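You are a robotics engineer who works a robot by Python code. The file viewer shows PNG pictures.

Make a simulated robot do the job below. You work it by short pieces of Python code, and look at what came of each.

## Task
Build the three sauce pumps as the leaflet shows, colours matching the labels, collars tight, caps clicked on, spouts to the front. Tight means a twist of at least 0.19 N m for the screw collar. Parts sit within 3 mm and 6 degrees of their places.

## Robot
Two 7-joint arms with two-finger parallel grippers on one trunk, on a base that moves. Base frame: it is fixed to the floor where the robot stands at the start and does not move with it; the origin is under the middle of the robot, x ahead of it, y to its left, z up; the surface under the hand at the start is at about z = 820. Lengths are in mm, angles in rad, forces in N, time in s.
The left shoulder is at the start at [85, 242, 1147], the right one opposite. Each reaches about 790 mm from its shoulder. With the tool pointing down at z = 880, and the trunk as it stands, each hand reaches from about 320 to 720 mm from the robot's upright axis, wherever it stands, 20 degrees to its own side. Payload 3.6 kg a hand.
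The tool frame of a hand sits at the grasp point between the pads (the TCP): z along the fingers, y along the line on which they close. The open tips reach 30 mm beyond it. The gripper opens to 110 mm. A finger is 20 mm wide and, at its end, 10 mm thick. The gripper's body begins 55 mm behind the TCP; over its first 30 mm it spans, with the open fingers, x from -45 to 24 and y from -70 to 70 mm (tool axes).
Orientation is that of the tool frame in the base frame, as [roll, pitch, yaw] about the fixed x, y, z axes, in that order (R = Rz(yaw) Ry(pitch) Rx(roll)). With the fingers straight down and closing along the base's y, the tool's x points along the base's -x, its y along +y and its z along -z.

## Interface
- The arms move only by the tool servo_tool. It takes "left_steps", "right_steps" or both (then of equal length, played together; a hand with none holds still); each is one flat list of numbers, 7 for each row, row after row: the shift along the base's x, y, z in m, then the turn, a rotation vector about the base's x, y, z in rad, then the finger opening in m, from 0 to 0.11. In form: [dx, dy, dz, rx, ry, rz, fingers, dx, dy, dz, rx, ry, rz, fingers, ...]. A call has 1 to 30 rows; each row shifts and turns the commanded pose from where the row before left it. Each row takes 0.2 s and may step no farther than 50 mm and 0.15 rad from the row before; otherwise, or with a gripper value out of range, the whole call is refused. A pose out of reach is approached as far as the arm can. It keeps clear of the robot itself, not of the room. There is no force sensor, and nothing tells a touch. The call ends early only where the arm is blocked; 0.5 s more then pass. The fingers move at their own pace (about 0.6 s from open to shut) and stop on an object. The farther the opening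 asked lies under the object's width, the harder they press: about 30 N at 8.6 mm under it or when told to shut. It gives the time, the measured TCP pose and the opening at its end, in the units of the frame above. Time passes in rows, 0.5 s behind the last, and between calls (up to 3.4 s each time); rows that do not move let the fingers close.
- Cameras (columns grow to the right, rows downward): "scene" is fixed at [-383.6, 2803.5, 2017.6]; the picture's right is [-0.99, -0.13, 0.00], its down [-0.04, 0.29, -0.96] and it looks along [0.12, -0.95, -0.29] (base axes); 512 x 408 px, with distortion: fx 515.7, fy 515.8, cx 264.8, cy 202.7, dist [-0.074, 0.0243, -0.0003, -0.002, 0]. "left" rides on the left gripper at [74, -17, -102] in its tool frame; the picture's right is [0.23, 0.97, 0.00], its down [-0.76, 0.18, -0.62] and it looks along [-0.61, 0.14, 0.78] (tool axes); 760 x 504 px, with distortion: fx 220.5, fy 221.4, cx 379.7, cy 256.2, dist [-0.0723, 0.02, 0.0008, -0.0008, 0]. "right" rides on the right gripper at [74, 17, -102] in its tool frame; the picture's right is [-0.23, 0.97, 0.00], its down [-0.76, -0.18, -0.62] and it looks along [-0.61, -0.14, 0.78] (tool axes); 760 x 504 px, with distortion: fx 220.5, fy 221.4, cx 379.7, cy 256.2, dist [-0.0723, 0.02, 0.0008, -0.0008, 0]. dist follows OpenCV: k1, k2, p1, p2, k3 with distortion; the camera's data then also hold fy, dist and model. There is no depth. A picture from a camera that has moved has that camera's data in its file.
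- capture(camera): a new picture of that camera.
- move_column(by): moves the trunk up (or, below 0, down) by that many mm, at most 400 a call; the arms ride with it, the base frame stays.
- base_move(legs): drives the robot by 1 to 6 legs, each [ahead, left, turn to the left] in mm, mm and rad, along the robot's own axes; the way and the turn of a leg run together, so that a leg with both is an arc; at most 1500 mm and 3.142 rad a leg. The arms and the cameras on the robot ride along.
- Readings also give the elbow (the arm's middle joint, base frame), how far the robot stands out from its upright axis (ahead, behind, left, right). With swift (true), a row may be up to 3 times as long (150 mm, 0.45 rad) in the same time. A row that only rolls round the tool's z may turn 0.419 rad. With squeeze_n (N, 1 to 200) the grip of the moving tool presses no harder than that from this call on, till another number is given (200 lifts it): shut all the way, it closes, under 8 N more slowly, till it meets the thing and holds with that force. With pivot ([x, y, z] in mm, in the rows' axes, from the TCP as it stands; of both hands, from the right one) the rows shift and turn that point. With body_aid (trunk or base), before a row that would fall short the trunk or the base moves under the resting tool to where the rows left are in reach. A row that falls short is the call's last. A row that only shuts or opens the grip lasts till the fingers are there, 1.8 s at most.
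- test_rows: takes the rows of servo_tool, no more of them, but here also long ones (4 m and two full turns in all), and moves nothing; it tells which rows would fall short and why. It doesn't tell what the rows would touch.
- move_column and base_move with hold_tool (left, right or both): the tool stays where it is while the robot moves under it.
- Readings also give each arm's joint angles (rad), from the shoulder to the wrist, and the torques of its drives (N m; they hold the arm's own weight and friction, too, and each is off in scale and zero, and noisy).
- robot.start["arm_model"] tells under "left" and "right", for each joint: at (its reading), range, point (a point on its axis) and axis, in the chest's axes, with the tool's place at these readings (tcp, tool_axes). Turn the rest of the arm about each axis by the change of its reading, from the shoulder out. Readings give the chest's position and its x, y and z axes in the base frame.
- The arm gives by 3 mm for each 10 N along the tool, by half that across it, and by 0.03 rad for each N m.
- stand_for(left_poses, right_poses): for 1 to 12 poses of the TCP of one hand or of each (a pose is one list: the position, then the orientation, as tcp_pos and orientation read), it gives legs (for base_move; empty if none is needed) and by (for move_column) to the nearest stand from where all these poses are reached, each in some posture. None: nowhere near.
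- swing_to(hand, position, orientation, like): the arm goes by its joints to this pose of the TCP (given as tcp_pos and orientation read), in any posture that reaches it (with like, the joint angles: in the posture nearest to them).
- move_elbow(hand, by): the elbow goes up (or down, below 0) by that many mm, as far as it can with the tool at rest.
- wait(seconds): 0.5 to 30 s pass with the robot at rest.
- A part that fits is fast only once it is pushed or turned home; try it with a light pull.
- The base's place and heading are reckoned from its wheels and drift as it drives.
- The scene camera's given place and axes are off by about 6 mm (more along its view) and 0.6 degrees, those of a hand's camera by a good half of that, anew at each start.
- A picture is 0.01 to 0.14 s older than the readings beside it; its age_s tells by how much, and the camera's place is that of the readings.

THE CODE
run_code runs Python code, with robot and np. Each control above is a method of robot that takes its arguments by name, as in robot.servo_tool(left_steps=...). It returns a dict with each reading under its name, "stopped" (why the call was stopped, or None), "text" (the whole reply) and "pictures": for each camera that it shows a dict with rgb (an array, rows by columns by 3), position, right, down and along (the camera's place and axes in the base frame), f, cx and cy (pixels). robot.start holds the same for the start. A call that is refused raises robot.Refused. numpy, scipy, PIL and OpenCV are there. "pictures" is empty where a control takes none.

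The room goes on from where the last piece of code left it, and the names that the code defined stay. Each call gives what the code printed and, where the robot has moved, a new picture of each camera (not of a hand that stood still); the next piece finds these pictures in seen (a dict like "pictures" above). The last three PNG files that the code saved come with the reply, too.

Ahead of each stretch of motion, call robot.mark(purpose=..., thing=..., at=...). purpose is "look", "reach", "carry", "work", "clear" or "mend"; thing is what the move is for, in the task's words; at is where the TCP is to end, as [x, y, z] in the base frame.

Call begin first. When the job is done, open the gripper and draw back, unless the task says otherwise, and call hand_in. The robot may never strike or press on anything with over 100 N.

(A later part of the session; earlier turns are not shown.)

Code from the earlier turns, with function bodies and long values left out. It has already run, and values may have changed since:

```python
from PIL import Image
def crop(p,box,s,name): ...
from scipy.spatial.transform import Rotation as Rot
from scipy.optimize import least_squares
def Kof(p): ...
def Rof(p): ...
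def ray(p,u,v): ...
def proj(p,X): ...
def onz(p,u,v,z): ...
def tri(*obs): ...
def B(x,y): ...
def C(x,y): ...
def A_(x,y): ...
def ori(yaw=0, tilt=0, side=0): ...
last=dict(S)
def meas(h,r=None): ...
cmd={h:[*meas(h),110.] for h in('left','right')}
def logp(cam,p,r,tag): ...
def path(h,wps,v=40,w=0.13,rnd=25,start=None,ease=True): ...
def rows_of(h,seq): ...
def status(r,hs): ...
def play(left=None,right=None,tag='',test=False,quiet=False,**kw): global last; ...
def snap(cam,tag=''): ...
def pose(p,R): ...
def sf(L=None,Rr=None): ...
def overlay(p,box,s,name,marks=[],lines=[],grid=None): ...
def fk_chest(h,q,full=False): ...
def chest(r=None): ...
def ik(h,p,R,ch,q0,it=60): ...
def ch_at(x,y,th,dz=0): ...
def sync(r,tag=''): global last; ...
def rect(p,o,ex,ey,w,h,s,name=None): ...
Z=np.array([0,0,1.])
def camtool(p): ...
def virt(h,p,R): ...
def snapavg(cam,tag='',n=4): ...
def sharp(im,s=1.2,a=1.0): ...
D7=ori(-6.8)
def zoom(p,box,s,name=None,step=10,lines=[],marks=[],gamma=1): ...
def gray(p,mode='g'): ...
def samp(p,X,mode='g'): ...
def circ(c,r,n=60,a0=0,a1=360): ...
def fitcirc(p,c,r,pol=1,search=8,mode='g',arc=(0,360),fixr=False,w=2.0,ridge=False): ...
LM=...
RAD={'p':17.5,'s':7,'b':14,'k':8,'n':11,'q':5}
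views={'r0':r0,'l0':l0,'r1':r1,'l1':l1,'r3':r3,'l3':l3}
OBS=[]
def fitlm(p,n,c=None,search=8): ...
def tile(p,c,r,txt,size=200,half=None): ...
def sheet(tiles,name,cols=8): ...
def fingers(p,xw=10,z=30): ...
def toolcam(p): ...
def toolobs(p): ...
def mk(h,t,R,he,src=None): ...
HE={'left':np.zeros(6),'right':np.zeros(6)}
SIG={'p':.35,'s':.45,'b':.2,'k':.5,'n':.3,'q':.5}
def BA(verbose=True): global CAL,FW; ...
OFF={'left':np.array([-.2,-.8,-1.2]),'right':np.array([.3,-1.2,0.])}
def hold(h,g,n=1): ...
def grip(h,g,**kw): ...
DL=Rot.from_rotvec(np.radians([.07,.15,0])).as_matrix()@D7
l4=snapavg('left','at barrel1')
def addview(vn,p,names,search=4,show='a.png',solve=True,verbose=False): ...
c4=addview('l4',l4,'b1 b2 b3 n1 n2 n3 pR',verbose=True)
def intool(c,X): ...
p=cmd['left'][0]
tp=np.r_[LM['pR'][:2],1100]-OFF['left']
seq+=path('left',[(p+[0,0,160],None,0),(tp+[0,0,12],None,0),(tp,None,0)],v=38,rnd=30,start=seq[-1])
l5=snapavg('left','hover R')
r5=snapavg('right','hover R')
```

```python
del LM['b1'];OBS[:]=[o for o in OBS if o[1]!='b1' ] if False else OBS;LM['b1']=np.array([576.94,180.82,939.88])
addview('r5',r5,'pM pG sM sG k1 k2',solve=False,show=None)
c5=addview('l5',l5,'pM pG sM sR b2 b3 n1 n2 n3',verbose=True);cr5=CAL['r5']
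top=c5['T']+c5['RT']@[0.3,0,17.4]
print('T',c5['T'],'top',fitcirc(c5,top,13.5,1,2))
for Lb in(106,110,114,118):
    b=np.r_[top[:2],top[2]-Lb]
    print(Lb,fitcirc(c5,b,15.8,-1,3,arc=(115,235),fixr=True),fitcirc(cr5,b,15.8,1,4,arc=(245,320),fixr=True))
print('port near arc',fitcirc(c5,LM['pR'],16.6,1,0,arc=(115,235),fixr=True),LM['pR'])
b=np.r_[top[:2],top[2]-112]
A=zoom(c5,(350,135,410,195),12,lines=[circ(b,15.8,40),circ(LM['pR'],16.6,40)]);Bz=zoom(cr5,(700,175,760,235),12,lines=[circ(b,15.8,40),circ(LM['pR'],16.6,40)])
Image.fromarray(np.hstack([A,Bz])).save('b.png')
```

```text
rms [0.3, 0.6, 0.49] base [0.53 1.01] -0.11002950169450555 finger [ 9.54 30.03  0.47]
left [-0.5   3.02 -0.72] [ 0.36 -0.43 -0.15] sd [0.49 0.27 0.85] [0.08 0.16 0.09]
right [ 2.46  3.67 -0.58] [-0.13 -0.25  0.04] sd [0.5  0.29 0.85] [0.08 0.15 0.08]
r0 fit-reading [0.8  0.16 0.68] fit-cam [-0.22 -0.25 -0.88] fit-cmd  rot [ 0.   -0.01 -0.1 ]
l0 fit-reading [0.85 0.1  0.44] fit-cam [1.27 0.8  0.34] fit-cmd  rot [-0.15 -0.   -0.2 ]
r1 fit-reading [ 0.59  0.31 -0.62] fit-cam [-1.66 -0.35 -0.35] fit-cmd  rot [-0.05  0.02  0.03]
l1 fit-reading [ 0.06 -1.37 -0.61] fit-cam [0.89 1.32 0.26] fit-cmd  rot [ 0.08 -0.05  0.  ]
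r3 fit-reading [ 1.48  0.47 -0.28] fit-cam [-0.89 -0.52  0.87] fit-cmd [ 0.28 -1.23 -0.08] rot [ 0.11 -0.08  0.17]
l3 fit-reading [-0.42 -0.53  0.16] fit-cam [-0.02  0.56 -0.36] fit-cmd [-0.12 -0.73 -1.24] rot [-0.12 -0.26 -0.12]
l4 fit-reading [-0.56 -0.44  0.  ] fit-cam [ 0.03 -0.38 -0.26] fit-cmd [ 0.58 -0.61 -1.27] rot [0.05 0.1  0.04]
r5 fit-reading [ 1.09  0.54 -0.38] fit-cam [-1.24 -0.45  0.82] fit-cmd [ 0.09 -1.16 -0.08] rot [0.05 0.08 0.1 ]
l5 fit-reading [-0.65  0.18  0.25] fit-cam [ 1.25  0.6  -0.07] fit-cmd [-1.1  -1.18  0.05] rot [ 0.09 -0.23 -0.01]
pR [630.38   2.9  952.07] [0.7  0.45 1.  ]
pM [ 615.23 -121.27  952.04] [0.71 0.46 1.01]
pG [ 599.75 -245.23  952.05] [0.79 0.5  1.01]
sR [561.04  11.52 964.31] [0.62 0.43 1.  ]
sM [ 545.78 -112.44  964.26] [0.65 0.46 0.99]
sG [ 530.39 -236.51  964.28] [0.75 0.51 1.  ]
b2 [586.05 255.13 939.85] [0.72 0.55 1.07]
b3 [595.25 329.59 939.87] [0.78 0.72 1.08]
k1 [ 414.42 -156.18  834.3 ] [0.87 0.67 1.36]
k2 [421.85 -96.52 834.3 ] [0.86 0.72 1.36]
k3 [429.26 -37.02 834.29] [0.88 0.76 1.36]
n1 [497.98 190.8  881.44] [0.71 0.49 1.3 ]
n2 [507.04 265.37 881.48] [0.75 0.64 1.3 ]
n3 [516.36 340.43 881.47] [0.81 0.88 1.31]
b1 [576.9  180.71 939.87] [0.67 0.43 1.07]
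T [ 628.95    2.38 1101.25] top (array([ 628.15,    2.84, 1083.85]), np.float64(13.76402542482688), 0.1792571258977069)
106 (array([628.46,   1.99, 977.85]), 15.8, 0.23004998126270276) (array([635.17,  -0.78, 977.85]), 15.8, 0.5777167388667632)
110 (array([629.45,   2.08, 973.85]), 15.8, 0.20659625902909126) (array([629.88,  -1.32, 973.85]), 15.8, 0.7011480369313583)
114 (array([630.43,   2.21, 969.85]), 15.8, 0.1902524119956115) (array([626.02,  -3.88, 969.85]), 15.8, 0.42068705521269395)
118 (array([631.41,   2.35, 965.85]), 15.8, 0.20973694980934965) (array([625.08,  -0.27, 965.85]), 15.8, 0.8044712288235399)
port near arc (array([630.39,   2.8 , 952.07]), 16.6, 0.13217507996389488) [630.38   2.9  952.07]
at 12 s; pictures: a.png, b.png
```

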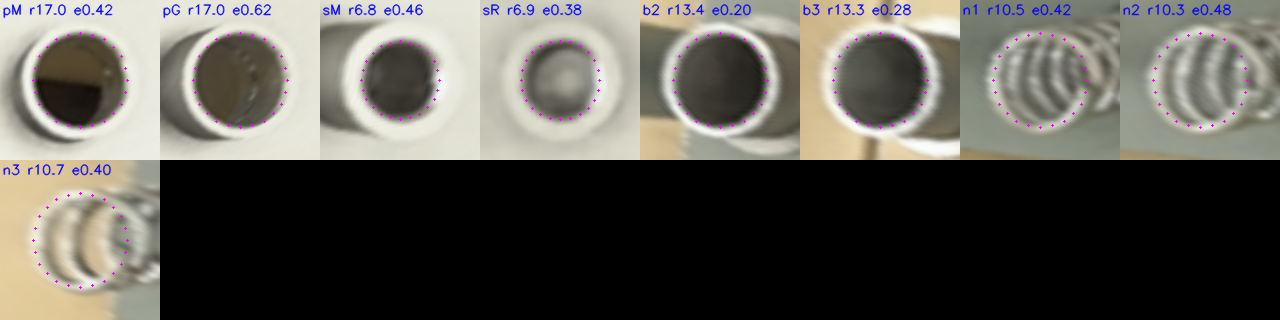

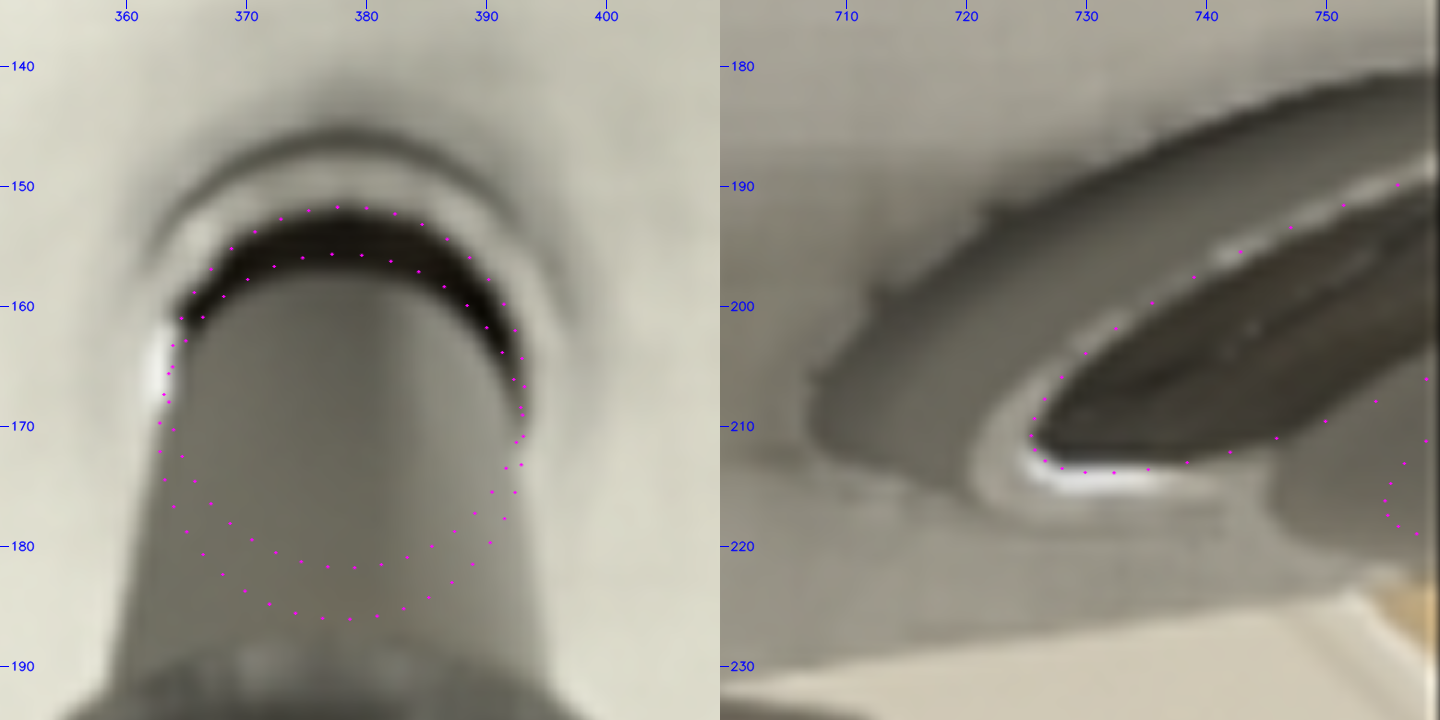

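```python
for z in(968,966,964,962):
    pts=np.array([onz(cr5,u,v,z) for u,v in[(745,216),(746,212),(750,208.3),(755,204.7),(758,203),(746.3,219)]])
    s=least_squares(lambda x:np.linalg.norm(pts[:,:2]-x,axis=1)-15.8,[630,5]);
    print(z,s.x,s.fun,fitcirc(c5,[631,2.3,z],15.8,-1,2,arc=(115,235),fixr=True))
# side silhouettes of the tube
def rodfit(c,xy,zs,r,pol,mode='g',w=2.5):
    out=[]
    for z in zs:
        P=np.array([xy[0],xy[1],z]);d=P-c['position'];d[2]=0;D=np.linalg.norm(d);d/=D;n=np.cross(Z,d)
        sa=r/D;e=[]
        for sg in(1,-1):
            nn=sg*n*np.sqrt(1-sa*sa)-d*sa;t=np.arange(-w-.3,w+.31,.1)
            prof=samp(c,P+nn*(r+t)[:,None],mode);g=pol*(prof[6:]-prof[:-6]);e.append(t[3:-3][g.argmax()])
        out.append([z,(e[0]-e[1])/2/np.sqrt(1-sa*sa),r+(e[0]+e[1])/2])
    return np.array(out),n
print(rodfit(c5,[629.5,2.5],np.arange(975,1030,6),15.8,1))
```

```text
968 [628.28  -1.25] [-0.6  -0.15 -0.11  0.24  0.23  0.66] (array([630.89,   2.26, 968.  ]), 15.8, 0.19433681541527695)
966 [630.55   1.98] [-0.62 -0.18 -0.12  0.25  0.26  0.7 ] (array([631.37,   2.35, 966.  ]), 15.8, 0.21044295842479752)
964 [632.82   5.21] [-0.63 -0.2  -0.13  0.27  0.28  0.73] (array([631.87,   2.4 , 964.  ]), 15.8, 0.2202905368785806)
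962 [635.09   8.44] [-0.65 -0.22 -0.14  0.28  0.31  0.77] (array([632.35,   2.47, 962.  ]), 15.8, 0.22754864020623491)
(array([[ 975.  ,    0.26,   16.15],
       [ 981.  ,   -0.36,   15.55],
       [ 987.  ,   -0.36,   15.45],
       [ 993.  ,   -0.31,   15.5 ],
       [ 999.  ,   -0.2 ,   15.5 ],
       [1005.  ,   -0.31,   15.6 ],
       [1011.  ,   -0.15,   15.55],
       [1017.  ,   -0.26,   15.55],
       [1023.  ,   -0.1 ,   15.6 ],
       [1029.  ,   -0.2 ,   15.6 ]]), array([-0.07,  1.  ,  0.  ]))
at 12 s; pictures: none, as the robot has not moved
```

```python
def rot(v,R): return Rot.from_rotvec(np.radians(v)).as_matrix()@R
p,R,_=cmd['left']
play(left=path('left',[(p+[2.0,.5,-11.5],rot([0.1,1.1,0],R),0)],v=6))
l6=snapavg('left','near R');r6=snapavg('right','near R')
def pnp(p,names,search=3,show=None,extra=[]):
    """register a view on fixed landmarks, with the readings as a prior"""
    h=p['cam'];t0,Ra=toolobs(p);c=mk(h,t0,Ra,HE[h],p)
    for it in range(2):
        ob=[];tl=[]
        for n in names.split():
            cc,r,e=fitlm(c,n,search=search if it==0 else 0)
            if e<1.0: ob.append((LM[n],proj(c,cc)[0],SIG.get(n[0],.4)*(1+max(0,e-.4)*2),n))
            if show: tl.append(tile(c,cc,r,f'{n} r{r:.1f} e{e:.2f}',160))
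        def f(x):
            c=mk(h,t0+x[:3],Rot.from_rotvec(x[3:]).as_matrix()@Ra,HE[h],p)
            return np.r_[((proj(c,[o[0] for o in ob])-[o[1] for o in ob])/np.array([o[2] for o in ob])[:,None]).ravel(),x/[.8,.8,.8,.002,.002,.002]]
        s=least_squares(f,np.zeros(6),x_scale=[1,1,1,.003,.003,.003],loss='soft_l1',f_scale=1.5);x=s.x
        c=mk(h,t0+x[:3],Rot.from_rotvec(x[3:]).as_matrix()@Ra,HE[h],p)
    if show: sheet(tl,show,min(8,len(tl)))
    print(' pnp',h,'T',c['T'],'T-cmd',c['T']-p['cmd'][0],'rot-cmd',np.degrees(Rot.from_matrix(c['RT']@p['cmd'][1].T).as_rotvec()),'n',len(ob),'res',np.round(np.abs(s.fun[:-6]).reshape(-1,2).max(1),1))
    return c
c6=pnp(l6,'pM pG sM sR b2 b3 n1 n2 n3');cr6=pnp(r6,'pM pG sM sG k1 k2')
top=c6['T']+c6['RT']@[0.3,0,17.4]
print('top',fitcirc(c6,top,13.5,1,2))
b=np.r_[LM['pR'][:2],top[2]-118]
print(b,rodfit(c6,LM['pR'][:2],np.arange(965,1030,10),15.5,1))
A=zoom(c6,(350,135,410,195),12,lines=[circ(b,15.5,24)]);Bz=zoom(cr6,(700,175,760,235),12,lines=[circ(b,15.5,40)])
Image.fromarray(np.hstack([A,Bz])).save('b.png')
```

```text
t=13.4 left tcp [ 632.     3.3 1089.7] err [-0.05 -0.76  0.  ] rot [-0.17 -0.5  -0.05] gap 31.6 j [ 2.16  0.53 -1.7   1.65  2.59 -1.99  1.76] tq [16.98 -0.56  7.5  -4.01  0.16  0.15  0.18]
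 pnp left T [ 631.77    3.77 1089.47] T-cmd [-0.28 -0.29 -0.23] rot-cmd [-0.16 -0.47  0.03] n 9 res [0.9 0.6 0.7 0.3 0.6 0.4 1.2 1.4 0.6]
 pnp right T [ 450.21 -411.12 1089.86] T-cmd [ 0.21 -1.12 -0.14] rot-cmd [0.05 0.1  0.09] n 6 res [0.2 0.4 0.3 0.2 0.3 0.2]
top (array([ 630.7 ,    4.17, 1072.08]), np.float64(13.690194526905843), 0.18566104790961088)
[630.38   2.9  954.08] (array([[ 965.  ,    0.31,   16.7 ],
       [ 975.  ,    0.46,   15.55],
       [ 985.  ,    0.41,   15.5 ],
       [ 995.  ,    0.41,   15.5 ],
       [1005.  ,    0.51,   15.4 ],
       [1015.  ,    0.61,   15.4 ],
       [1025.  ,    1.18,   16.25]]), array([-0.06,  1.  ,  0.  ]))
at 13 s; pictures: scene, left, b.png
```

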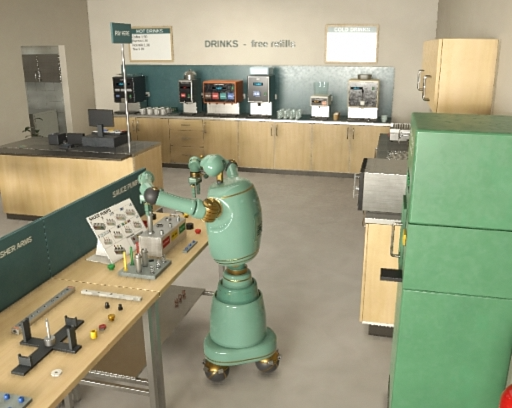

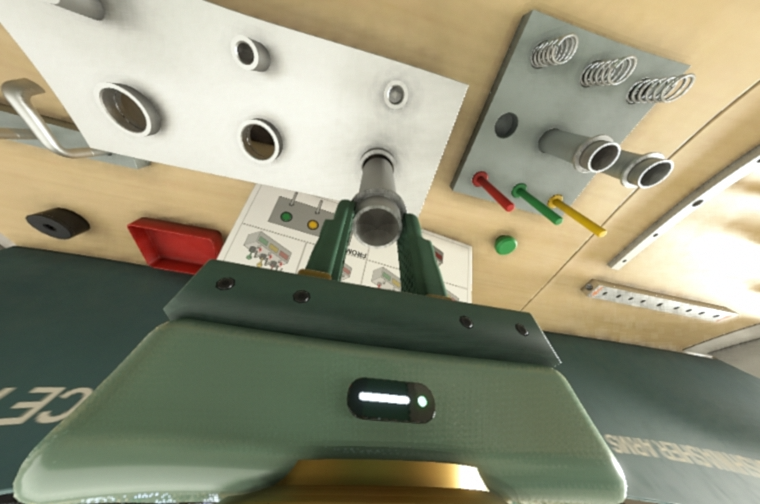

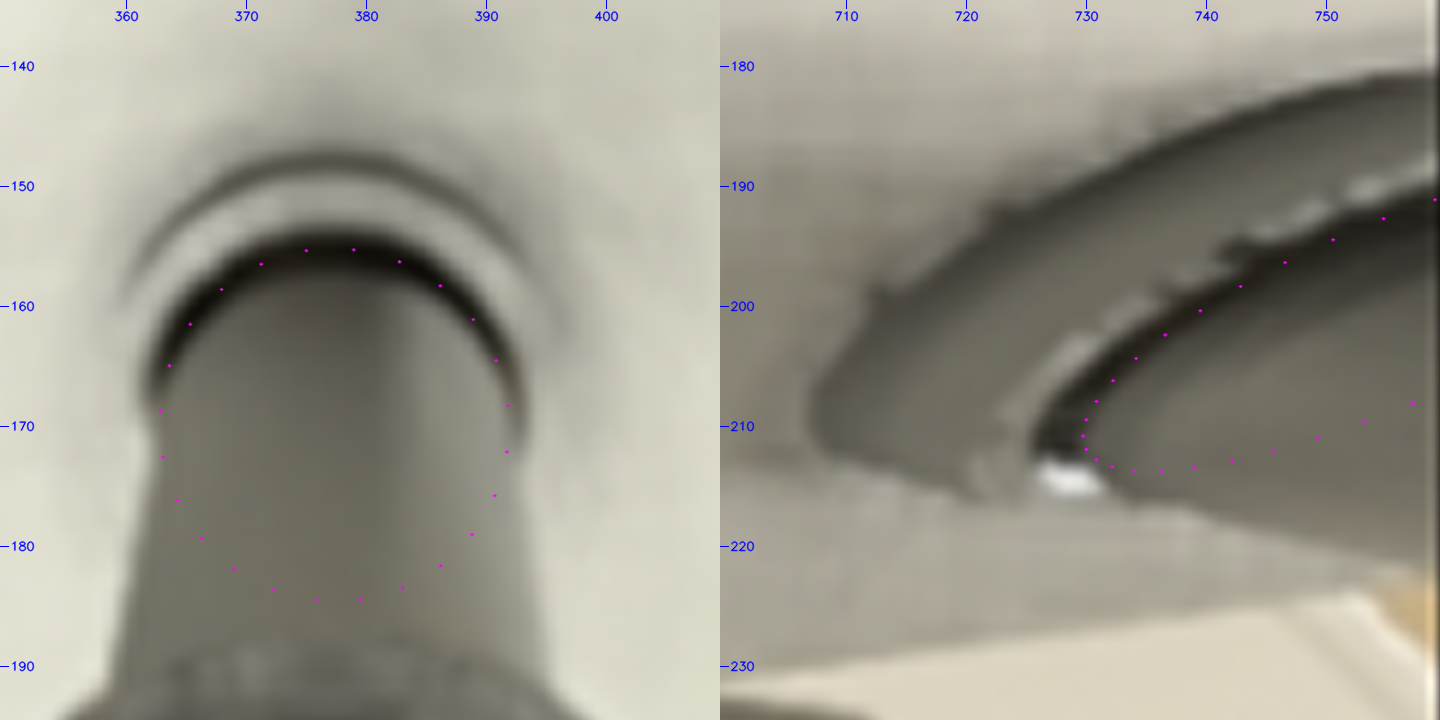

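```python
def jac(h,r):
    x,R,pts,axs=fk_chest(h,r[h+'_joint angles'],True);C_=chest(r)[1]
    return np.vstack([C_@np.cross(axs,x-pts).T/1000,C_@axs.T])
def force(h,r,ref):
    """force and moment that the tool exerts, beyond that at ref"""
    d=np.array(r[h+'_joint torques'])-np.array(ref[h+'_joint torques']);J=jac(h,r)
    W=1/np.array([.7,.7,.4,.4,.15,.15,.08]);A=np.vstack([J.T*W[:,None],np.diag([1/50]*3+[1/1.]*3)])
    return np.linalg.lstsq(A,np.r_[d*W,np.zeros(6)],rcond=None)[0]
ref=last;p,R,_=cmd['left'];R2=rot([0,.5,0],R);p2=p+[-.35,-.45,0]
r=play(left=[(p2,R2,0),(p2-[0,0,1],R2,0),(p2-[0,0,4],R2,0),(p2-[0,0,8],R2,0)])
F=force('left',r,ref);print('F',F)
if r['left_tcp_pos'][2]-cmd['left'][0][2]<2.5 and F[2]>-7:
    r=play(left=path('left',[(np.r_[p2[:2]+[-.2,-.3],992],R2,0)],v=20))
    print('F',force('left',r,ref))
l7=snapavg('left','in R');c7=pnp(l7,'pM sR sM b2 b3')
zoom(c7,(300,150,460,290),7,'a.png');
```

```text
t=14.4 left tcp [ 630.6    3.  1082. ] err [-1.1  -0.61  0.3 ] rot [ 0.32 -0.37  0.11] gap 31.6 j [ 2.15  0.53 -1.71  1.66  2.58 -1.98  1.77] tq [16.59 -0.09  7.36 -3.32  0.25  0.24  0.02]
F [-2.37  1.92 -1.73 -0.53 -0.4  -0.15]
 t=16.0 left tcp [631.2   2.3 992.9] err [-0.3  -1.01  0.9 ] rot [ 0.32 -0.37  0.11] gap 31.6 j [ 1.96  0.55 -1.73  1.73  2.33 -1.83  1.74] tq [16.61  0.15  8.02 -2.39  0.15  0.21  0.08]
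F [-6.37  3.42 -0.14 -0.79 -1.21 -0.1 ]
 pnp left T [630.86   2.08 993.17] T-cmd [-0.64 -1.23  1.17] rot-cmd [ 0.32 -0.3  -0.03] n 4 res [3.2 1.1 1.3 0.1]
at 16 s; pictures: scene, left, a.png
```

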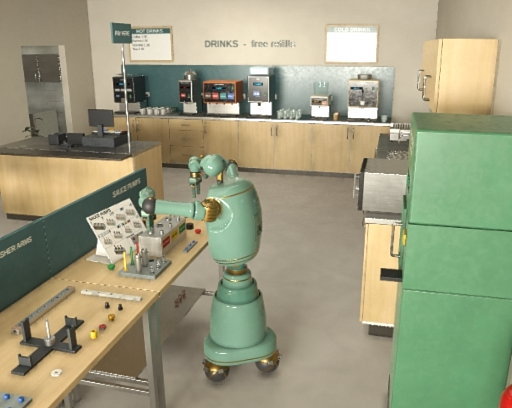

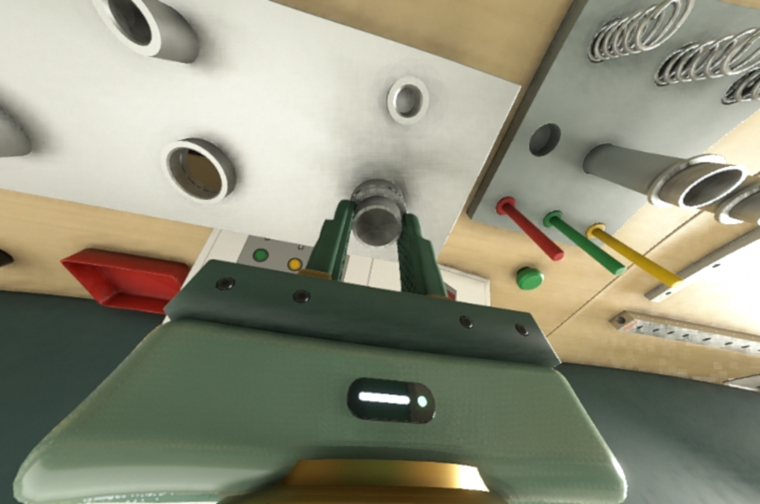

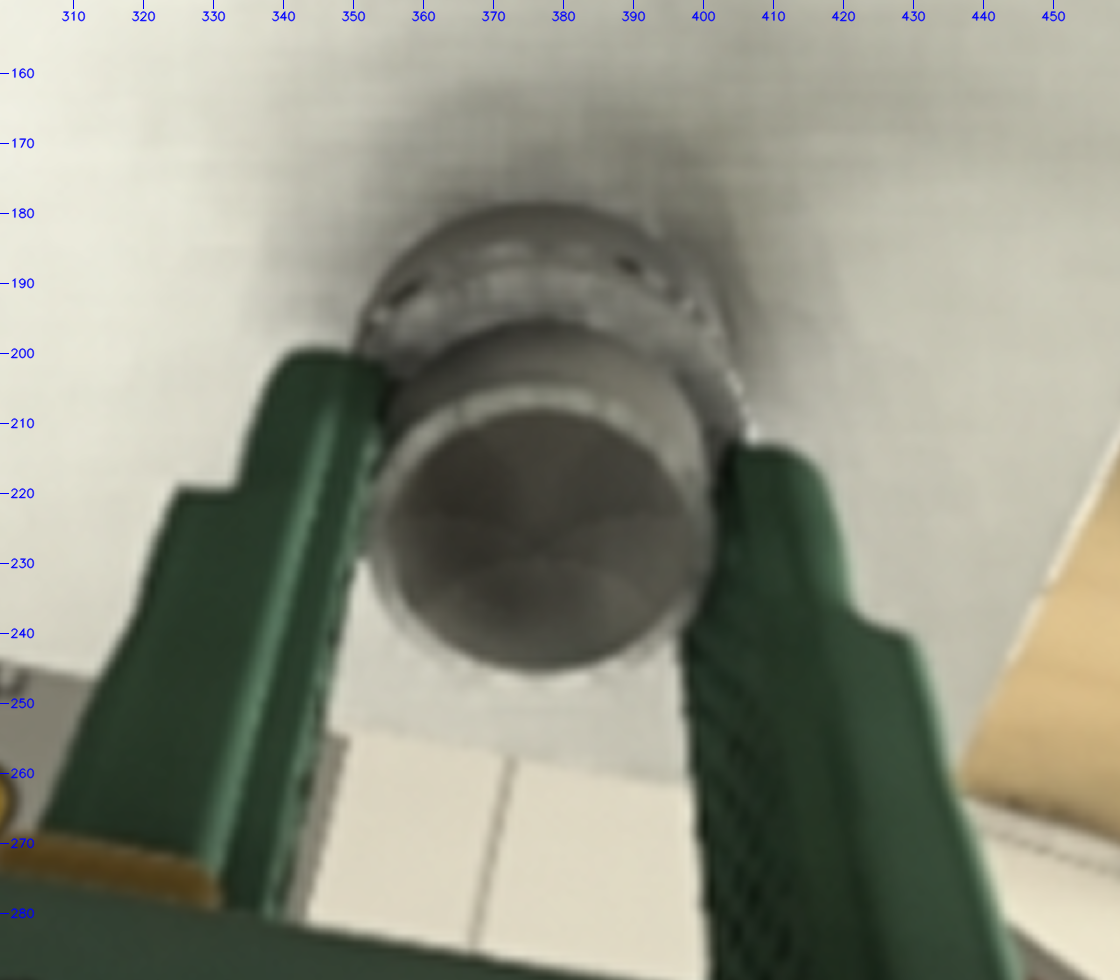

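```python
ref=last;p,R,_=cmd['left']
robot.mark(purpose='work',thing='pump barrel',at=[630.4,2.9,987])
r=play(left=path('left',[(np.r_[p[0],p[1]+.4,982],R,0)],v=4))
print('F',force('left',r,ref))
l8=snapavg('left','home R');c8=pnp(l8,'pM sR sM b2 b3');r8=snapavg('right');cr8=pnp(r8,'pM pG sM sG k1 k2')
top=c8['T']+c8['RT']@[0.3,0,17.4]
print('top',fitcirc(c8,top,13.5,1,2))
zoom(cr8,(680,160,760,260),10,'a.png',lines=[circ(LM['pR'],21,40),circ(LM['pR']+[0,0,3],21,40)]);
```

```text
t=17.0 left tcp [630.6   1.9 988.1] err [-0.9  -1.81  6.1 ] rot [-0.11 -0.49  0.24] gap 31.6 j [ 1.95  0.55 -1.73  1.73  2.32 -1.81  1.73] tq [ 9.72 -1.01  3.99 -0.57  0.96  0.53  0.08]
F [ -3.86  -0.9  -13.7   -0.02   0.11  -0.  ]
 pnp left T [630.83   1.75 988.88] T-cmd [-0.67 -1.96  6.88] rot-cmd [ 0.09 -0.47  0.01] n 4 res [2.4 1.1 1.4 0.1]
 pnp right T [ 449.74 -411.25 1089.88] T-cmd [-0.26 -1.25 -0.12] rot-cmd [0.06 0.07 0.1 ] n 6 res [0.2 0.4 0.2 0.2 0.1 0.2]
top (array([629.68,   2.11, 971.49]), np.float64(13.724116727376213), 0.2672381173737385)
at 17 s; pictures: scene, left, a.png
```

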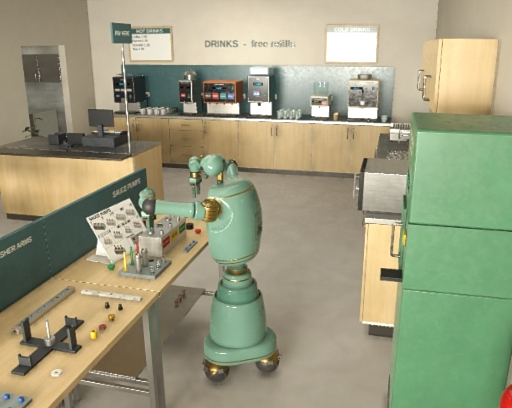

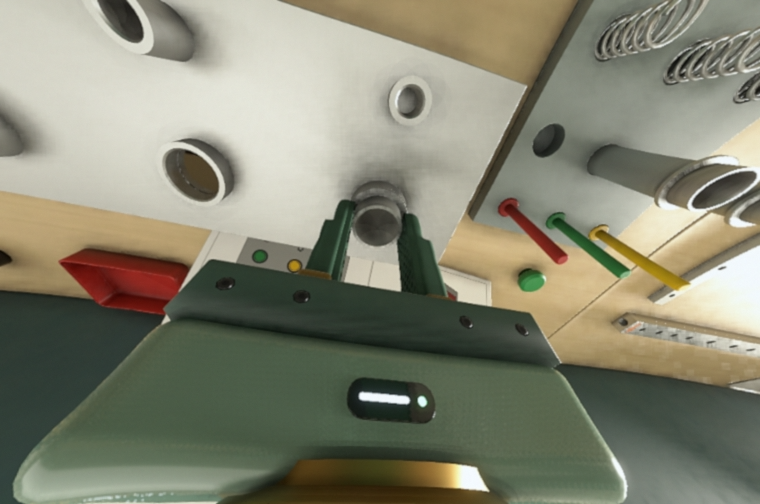

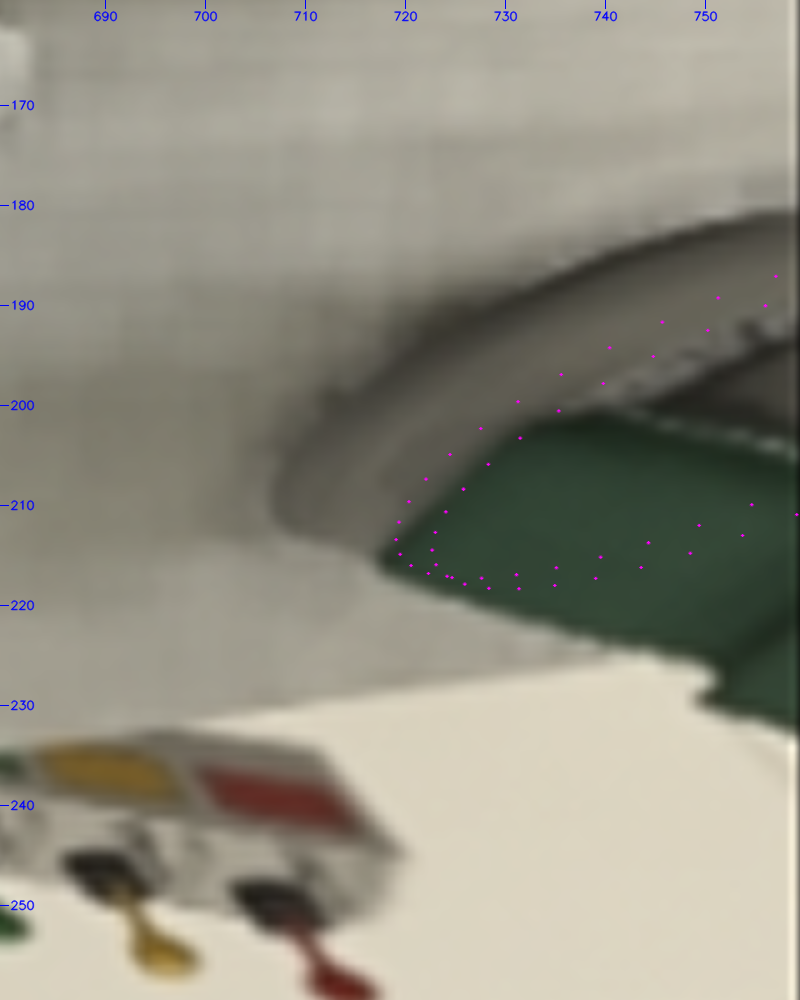

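```python
p,R,_=cmd['left']
r=play(left=path('left',[(np.r_[p[:2],992],R,0)],v=5))
print('F',force('left',r,ref))
l9=snapavg('left','pull R');c9=pnp(l9,'pM sR sM b2 b3');r9=snapavg('right');cr9=pnp(r9,'pM pG sM sG k1 k2')
top=c9['T']+c9['RT']@[0.3,0,17.4]
print('top',fitcirc(c9,top,13.5,1,2))
zoom(cr9,(680,160,760,260),10,'a.png',lines=[circ(LM['pR'],21,40),circ(LM['pR']+[0,0,3],21,40)]);
```

```text
t=17.9 left tcp [629.9   2.  991.6] err [-1.6  -1.71 -0.4 ] rot [ 0.17 -0.17  0.  ] gap 31.6 j [ 1.96  0.55 -1.73  1.73  2.33 -1.82  1.73] tq [17.22 -0.21  7.93 -1.96  0.54  0.24  0.08]
F [-1.68  0.02  1.15  0.12  0.11  0.  ]
 pnp left T [630.4    1.62 991.76] T-cmd [-1.1  -2.09 -0.24] rot-cmd [ 0.1  -0.14  0.  ] n 4 res [3.7 1.1 0.8 0.1]
 pnp right T [ 450.11 -411.24 1090.17] T-cmd [ 0.11 -1.24  0.17] rot-cmd [0.05 0.09 0.09] n 6 res [0.2 0.3 0.2 0.2 0.2 0.2]
top (array([629.23,   2.01, 974.37]), np.float64(13.742803864711513), 0.2896547289089408)
at 18 s; pictures: scene, left, a.png
```

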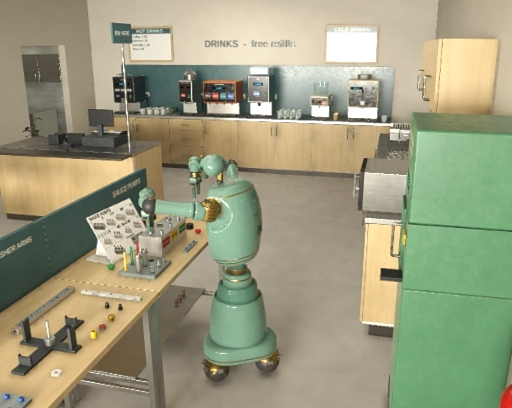

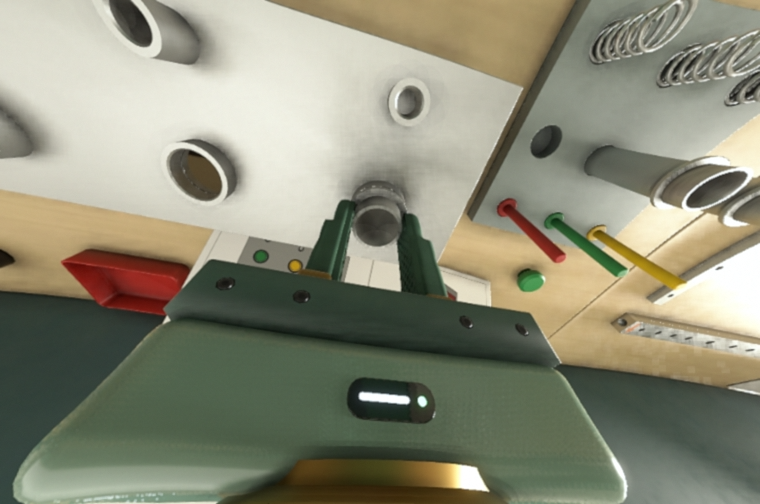

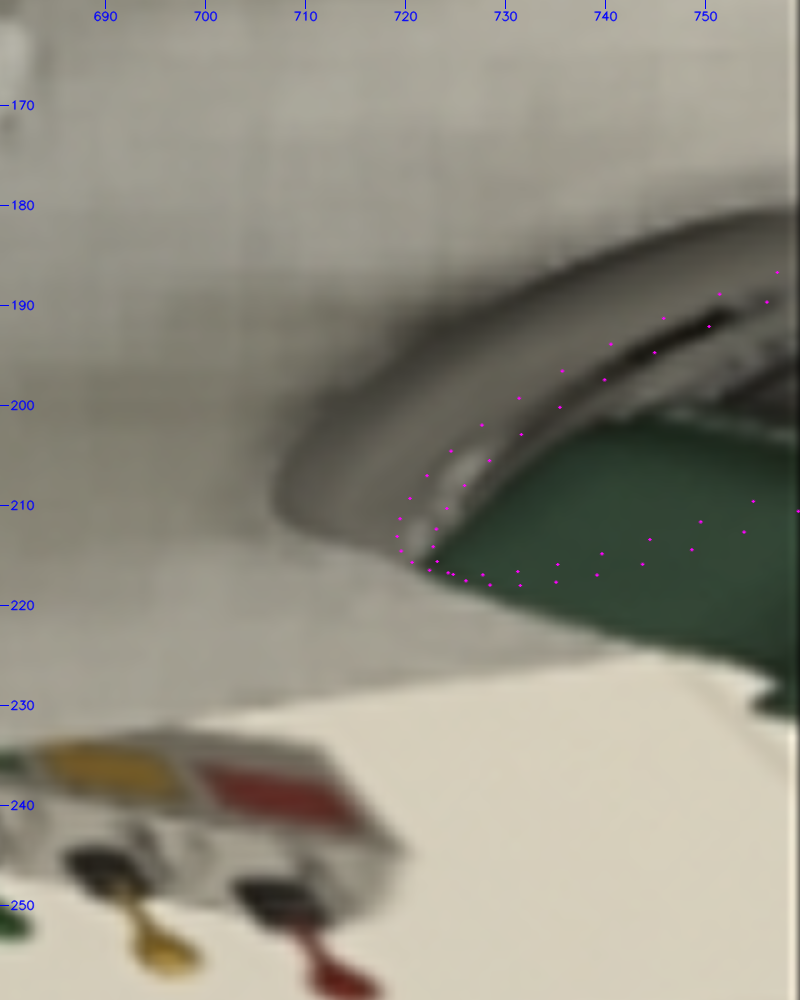

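```python
p,R,_=cmd['left'];q=p[:2]+[.8,.8]
r=play(left=path('left',[(np.r_[q,977.5],R,0)],v=5))
print('F',force('left',r,ref))
l8=snapavg('left','home R');c8=pnp(l8,'pM sR sM b2 b3',show='c.png');r8=snapavg('right');cr8=pnp(r8,'pM pG sM sG k1 k2')
print('top',fitcirc(c8,c8['T']+c8['RT']@[0.3,0,17.4],13.5,1,2))
A=zoom(cr8,(690,170,760,240),10,lines=[circ(LM['pR'],21,40)])
r=play(left=path('left',[(np.r_[q,991],R,0)],v=6))
print('F',force('left',r,ref))
l9=snapavg('left','pull R');c9=pnp(l9,'pM sR sM b2 b3');r9=snapavg('right');cr9=pnp(r9,'pM pG sM sG k1 k2')
print('top',fitcirc(c9,c9['T']+c9['RT']@[0.3,0,17.4],13.5,1,2))
Image.fromarray(np.hstack([A,zoom(cr9,(690,170,760,240),10,lines=[circ(LM['pR'],21,40)])])).save('a.png')
```

```text
t=18.9 left tcp [630.6   1.8 988.4] err [-1.7  -2.71 10.9 ] rot [ 0.04 -0.27  0.06] gap 31.6 j [ 1.93  0.55 -1.7   1.73  2.32 -1.84  1.74] tq [ 6.76 -1.48  1.05 -1.22  0.05  0.51  0.06]
F [  0.46  -3.12 -24.08   0.14  -0.03  -0.02]
 pnp left T [630.28   1.52 988.49] T-cmd [-2.02 -2.99 10.99] rot-cmd [-0.01 -0.26  0.02] n 4 res [2.7 1.3 1.1 0.1]
 pnp right T [ 448.9  -411.26 1090.46] T-cmd [-1.1  -1.26  0.46] rot-cmd [0.06 0.05 0.11] n 6 res [0.3 0.2 0.5 0.1 0.1 0.1]
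top (array([629.36,   1.85, 971.1 ]), np.float64(13.797878603170002), 0.40951848081062237)
 t=20.0 left tcp [631.3   2.5 992. ] err [-1.   -2.01  1.  ] rot [ 0.09  0.12 -0.05] gap 31.6 j [ 1.94  0.55 -1.71  1.73  2.33 -1.84  1.74] tq [17.16 -0.57  7.89 -2.2   0.1   0.22  0.07]
F [-0.15 -1.41 -0.    0.26 -0.09 -0.01]
 pnp left T [631.2    2.31 990.75] T-cmd [-1.1  -2.2  -0.25] rot-cmd [0.07 0.07 0.  ] n 4 res [2.8 1.1 0.9 0.2]
 pnp right T [ 449.92 -411.21 1090.73] T-cmd [-0.08 -1.21  0.73] rot-cmd [-0.    0.09  0.08] n 6 res [0.2 0.2 0.  0.2 0.2 0.2]
top (array([630.21,   2.74, 973.37]), np.float64(13.733193614199026), 0.1324865172150669)
at 20 s; pictures: scene, c.png, a.png
```

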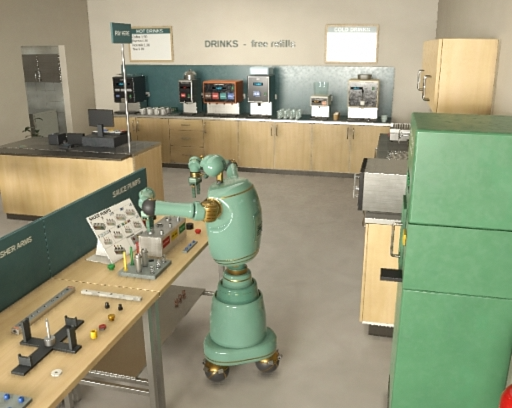

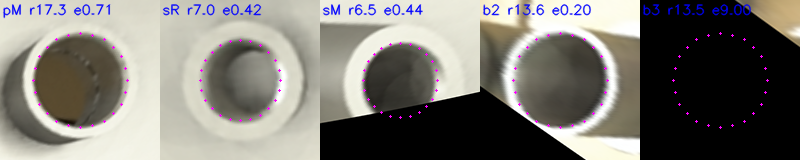

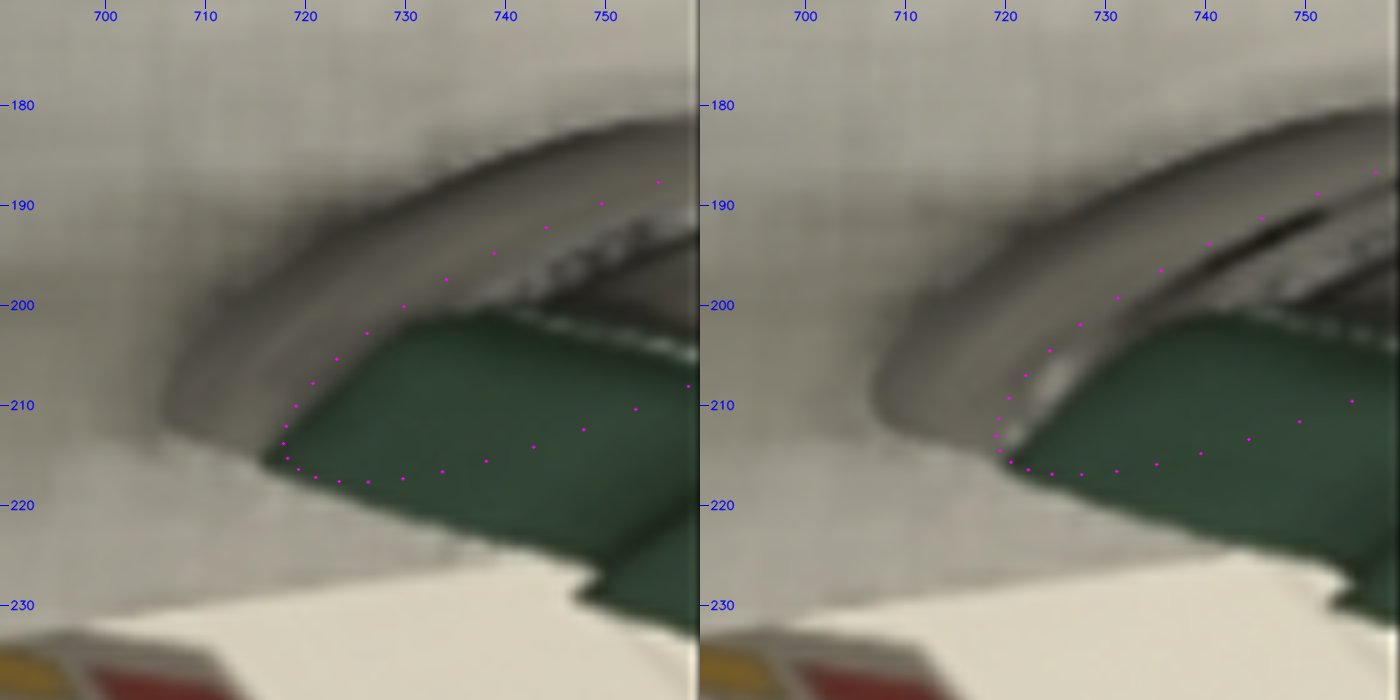

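```python
p,R,_=cmd['left']
robot.mark(purpose='carry',thing='pump barrel',at=[630.4,2.9,988])
play(left=[(np.r_[p[:2],987.5],R,0)],quiet=True)
p=cmd['left'][0]
robot.mark(purpose='clear',thing='pump barrel',at=list(p+[0,0,40]))
play(left=hold('left',50),quiet=True)
tp=LM['b2']+[0,0,17.2]-OFF['left']
robot.mark(purpose='reach',thing='second pump barrel',at=list(tp))
seq=path('left',[(p+[0,0,45],R,52),(tp+[0,0,55],DL,52),(tp+[0,0,14],DL,52)],v=38,rnd=22)
seq+=path('left',[(tp,DL,52)],v=8,start=seq[-1],ease=False)
play(left=seq)
la=snapavg('left','at b2');ca=pnp(la,'b2 b3 n1 n2 n3');print(intool(ca,LM['b2']))
```

```text
t=24.2 left tcp [583.5 255.4 958.5] err [-2.15 -0.28  0.25] rot [ 0.   -0.33 -0.05] gap 51.9 j [ 1.9   1.34 -1.73  2.06  2.19 -1.88  1.31] tq [ 9.15 -1.15  6.53 -1.26  0.04  0.24  0.01]
 pnp left T [583.41 254.69 959.32] T-cmd [-2.24 -0.99  1.07] rot-cmd [ 0.07 -0.2  -0.02] n 5 res [0.2 1.  0.8 0.8 1.9]
[-2.56  0.7  19.47]
at 24 s; pictures: scene, left
```

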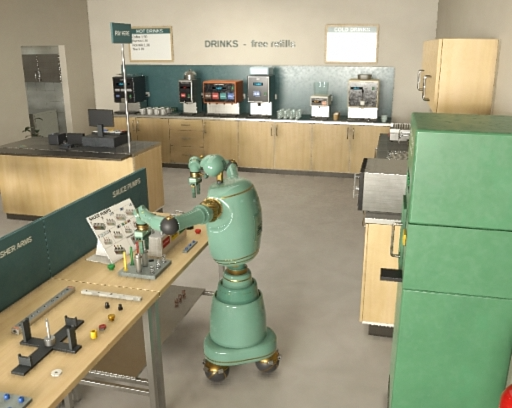

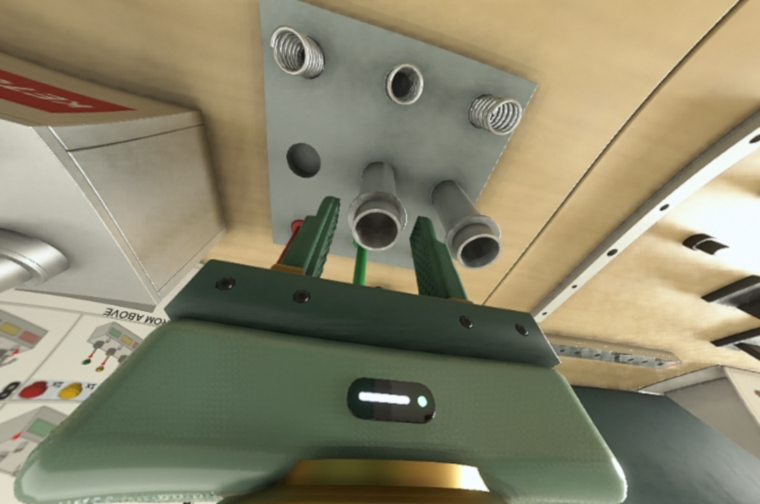

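```python
def fix(h,c,X,want):
    """commanded position that puts point X at tool coordinates want"""
    return cmd[h][0]+(np.array(X)-(c['T']+c['RT']@np.array(want,float)))
tp=fix('left',ca,LM['b2'],[0,0,17.3])
play(left=[(tp,DL,46)]+[(tp,DL,0)]*5)
lb=snapavg('left','held b2');cb=pnp(lb,'b3 n1 n2 n3');tb=fitcirc(cb,LM['b2'],13.5,1,2);print(tb,intool(cb,tb[0]))
p=cmd['left'][0];tp=np.r_[LM['pM'][:2],1096]-[-1,-1.5,0]
robot.mark(purpose='carry',thing='second pump barrel',at=list(tp))
seq=path('left',[(p+[0,0,24],None,0)],v=12,ease=False)
seq+=path('left',[(p+[0,0,172],None,0),(tp+[0,0,30],None,0),(tp,None,0)],v=42,rnd=30,start=seq[-1])
play(left=seq)
def bottom(c,port,z,r=15.5):
    b,_,e=fitcirc(c,[port[0],port[1],z],r,-1,4,arc=(120,230),fixr=True)
    o,n=rodfit(c,b[:2],np.arange(z+12,z+60,8),r,1)
    return b,e,o
la=snapavg('left','hover M');ca=pnp(la,'pG sG sM sR b3');ra=snapavg('right');cra=pnp(ra,'pG sM sG k1 k2')
top=fitcirc(ca,ca['T']+ca['RT']@[0.3,0,17.4],13.5,1,3);print('top',top,intool(ca,top[0]))
zb=top[0][2]-118;b,e,o=bottom(ca,LM['pM'],zb);print('bottom',b,e,o,'port',LM['pM'],fitcirc(ca,LM['pM'],16.6,1,0,arc=(115,235),fixr=True))
A=zoom(ca,(350,135,410,195),12,lines=[circ(b,15.5,24)]);Bz=zoom(cra,(595,195,655,255),12,lines=[circ(b,15.5,40)])
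Image.fromarray(np.hstack([A,Bz])).save('b.png')
```

```text
t=26.6 left tcp [586.9 255.5 958.1] err [-1.38 -0.58  2.01] rot [ 0.08 -0.17  0.06] gap 31.9 j [ 1.9   1.33 -1.73  2.04  2.19 -1.87  1.3 ] tq [ 8.21 -2.16  5.63 -1.33  0.04  0.52  0.06]
 pnp left T [586.69 254.66 957.66] T-cmd [-1.59 -1.42  1.57] rot-cmd [ 0.06 -0.09  0.05] n 4 res [0.8 0.9 0.9 1.8]
(array([586.08, 255.09, 939.85]), np.float64(13.783192635736794), 0.1167705909527325) [ 0.63  0.31 17.81]
 t=30.5 left tcp [ 616.3 -123.6 1096.7] err [ 0.07 -3.83  0.7 ] rot [-0.1  -0.15 -0.05] gap 31.9 j [ 2.15  0.16 -1.66  1.4   2.61 -1.98  1.89] tq [16.99  2.35  7.16 -3.76  0.12  0.18  0.07]
 pnp left T [ 616.11 -122.62 1095.69] T-cmd [-0.13 -2.86 -0.31] rot-cmd [ 0.03 -0.16  0.07] n 5 res [0.6 0.2 0.5 0.8 0.1]
 pnp right T [ 449.56 -410.73 1090.08] T-cmd [-0.44 -0.73  0.08] rot-cmd [0.02 0.06 0.06] n 5 res [0.2 0.4 0.5 0.1 0.3]
top (array([ 615.17, -122.13, 1078.29]), np.float64(13.821355051089895), 0.2179871414085535) [ 0.98  0.35 17.4 ]
bottom [ 618.95 -122.28  960.29] 0.19182213077082405 [[ 972.29    0.15   16.25]
 [ 980.29   -0.26   15.85]
 [ 988.29   -0.15   15.95]
 [ 996.29   -0.1    16.  ]
 [1004.29   -0.15   15.85]
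 [1012.29    0.     16.1 ]] port [ 615.23 -121.27  952.04] (array([ 614.85, -121.28,  952.04]), 16.6, 0.15655318205300606)
at 30 s; pictures: scene, left, b.png
```

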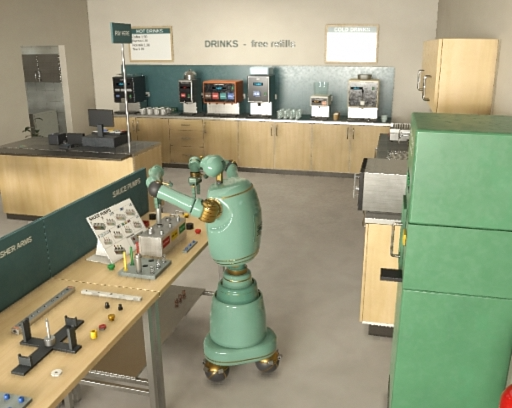

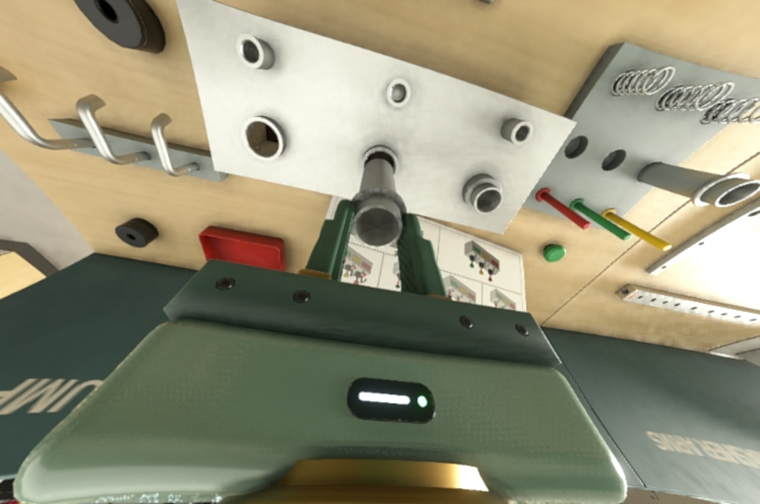

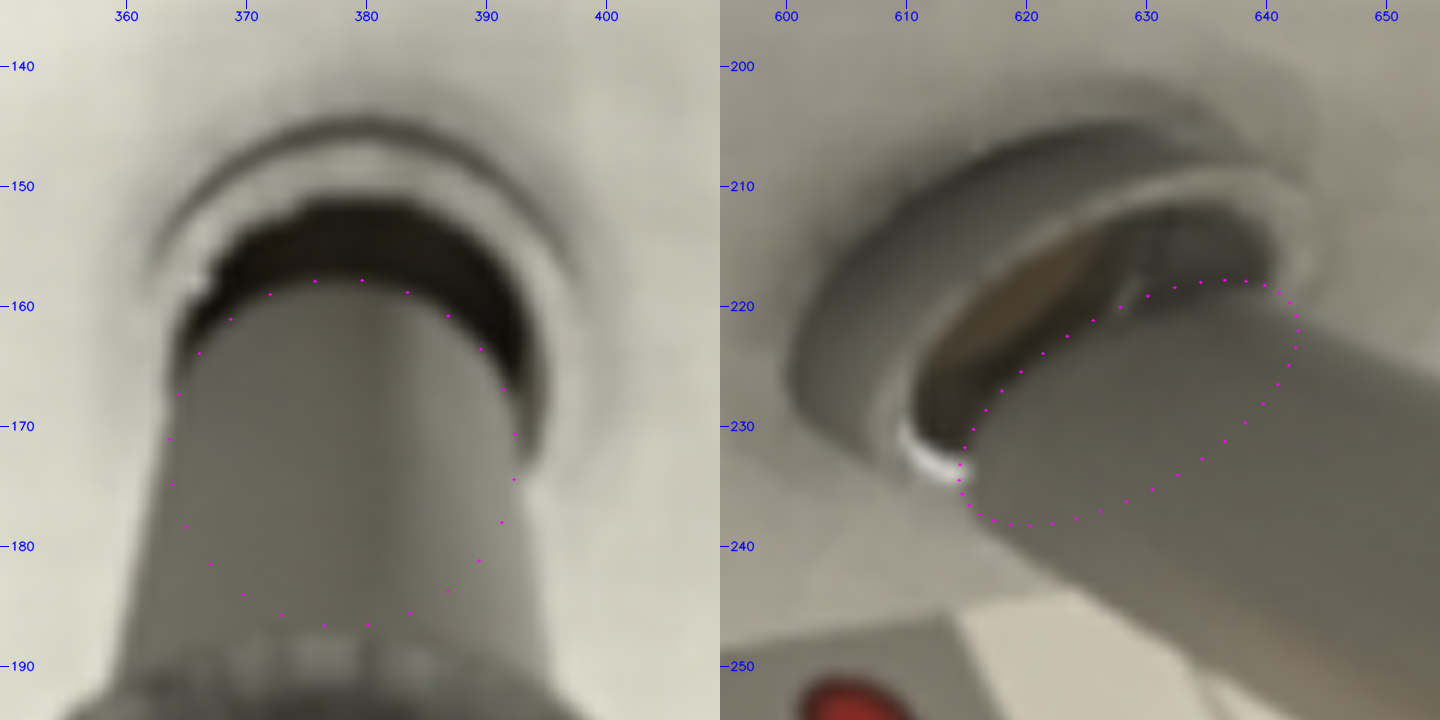

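```python
def upright(h,c,top,bot,xy,gain=1.0):
    """commanded pose that stands the held axis top-bot upright with bot over xy"""
    a=np.array(top)-np.array(bot);a/=np.linalg.norm(a);w=np.cross(a,Z)*gain;Q=Rot.from_rotvec(w).as_matrix()
    nb=c['T']+Q@(np.array(bot)-c['T']);d=np.r_[np.array(xy)[:2]-nb[:2],0]
    print(' upright: turn',np.degrees(w),'shift',d)
    return cmd[h][0]+d,Q@cmd[h][1]
def insert_barrel(c,top,b,xy):
    ref=last;p2,R2=upright('left',c,top,b,xy);dz=b[2]-952;e0=last['left_tcp_pos'][2]-cmd['left'][0][2]
    r=play(left=[(p2-[0,0,1],R2,0),(p2-[0,0,dz-4],R2,0),(p2-[0,0,dz-1.5],R2,0),(p2-[0,0,dz+2],R2,0),(p2-[0,0,dz+7],R2,0)])
    F=force('left',r,ref);print('F',F)
    if r['left_tcp_pos'][2]-cmd['left'][0][2]-e0<3 and F[2]>-7:
        seq=path('left',[(np.r_[p2[:2],993],R2,0)],v=22);seq+=[(np.r_[p2[:2],z],R2,0) for z in(989,986)]
        r=play(left=seq);print('F',force('left',r,ref));return True
    return False
ok=insert_barrel(ca,top[0],b,[615.0,-121.3])
ra=snapavg('right');cra=pnp(ra,'pG sM sG k1 k2');zoom(cra,(585,190,665,260),10,'a.png',lines=[circ(LM['pM'],21,40)]);
```

```text
upright: turn [ 0.08  1.84 -0.  ] shift [0.38 0.81 0.  ]
 t=32.3 left tcp [ 617.2 -120.6 1081.5] err [ 0.58 -1.64  0.79] rot [ 0.27 -0.25  0.06] gap 31.9 j [ 2.12  0.16 -1.66  1.4   2.61 -1.98  1.87] tq [17.07  2.52  7.64 -3.3   0.01  0.2   0.06]
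F [-1.98  1.26  0.04 -0.33 -0.49 -0.01]
 t=33.9 left tcp [ 616.8 -121.1  988.5] err [ 0.18 -2.14  2.5 ] rot [ 0.11 -0.17  0.  ] gap 31.9 j [ 1.94  0.19 -1.71  1.49  2.35 -1.81  1.84] tq [13.8   0.32  4.85 -1.68  0.27 -0.14  0.07]
F [-5.44 -0.04 -7.1   0.49 -0.74 -0.02]
 pnp right T [ 449.52 -411.25 1089.68] T-cmd [-0.48 -1.25 -0.32] rot-cmd [0.04 0.09 0.06] n 5 res [0.3 0.8 0.3 0.3 0.4]
at 34 s; pictures: scene, left, a.png
```

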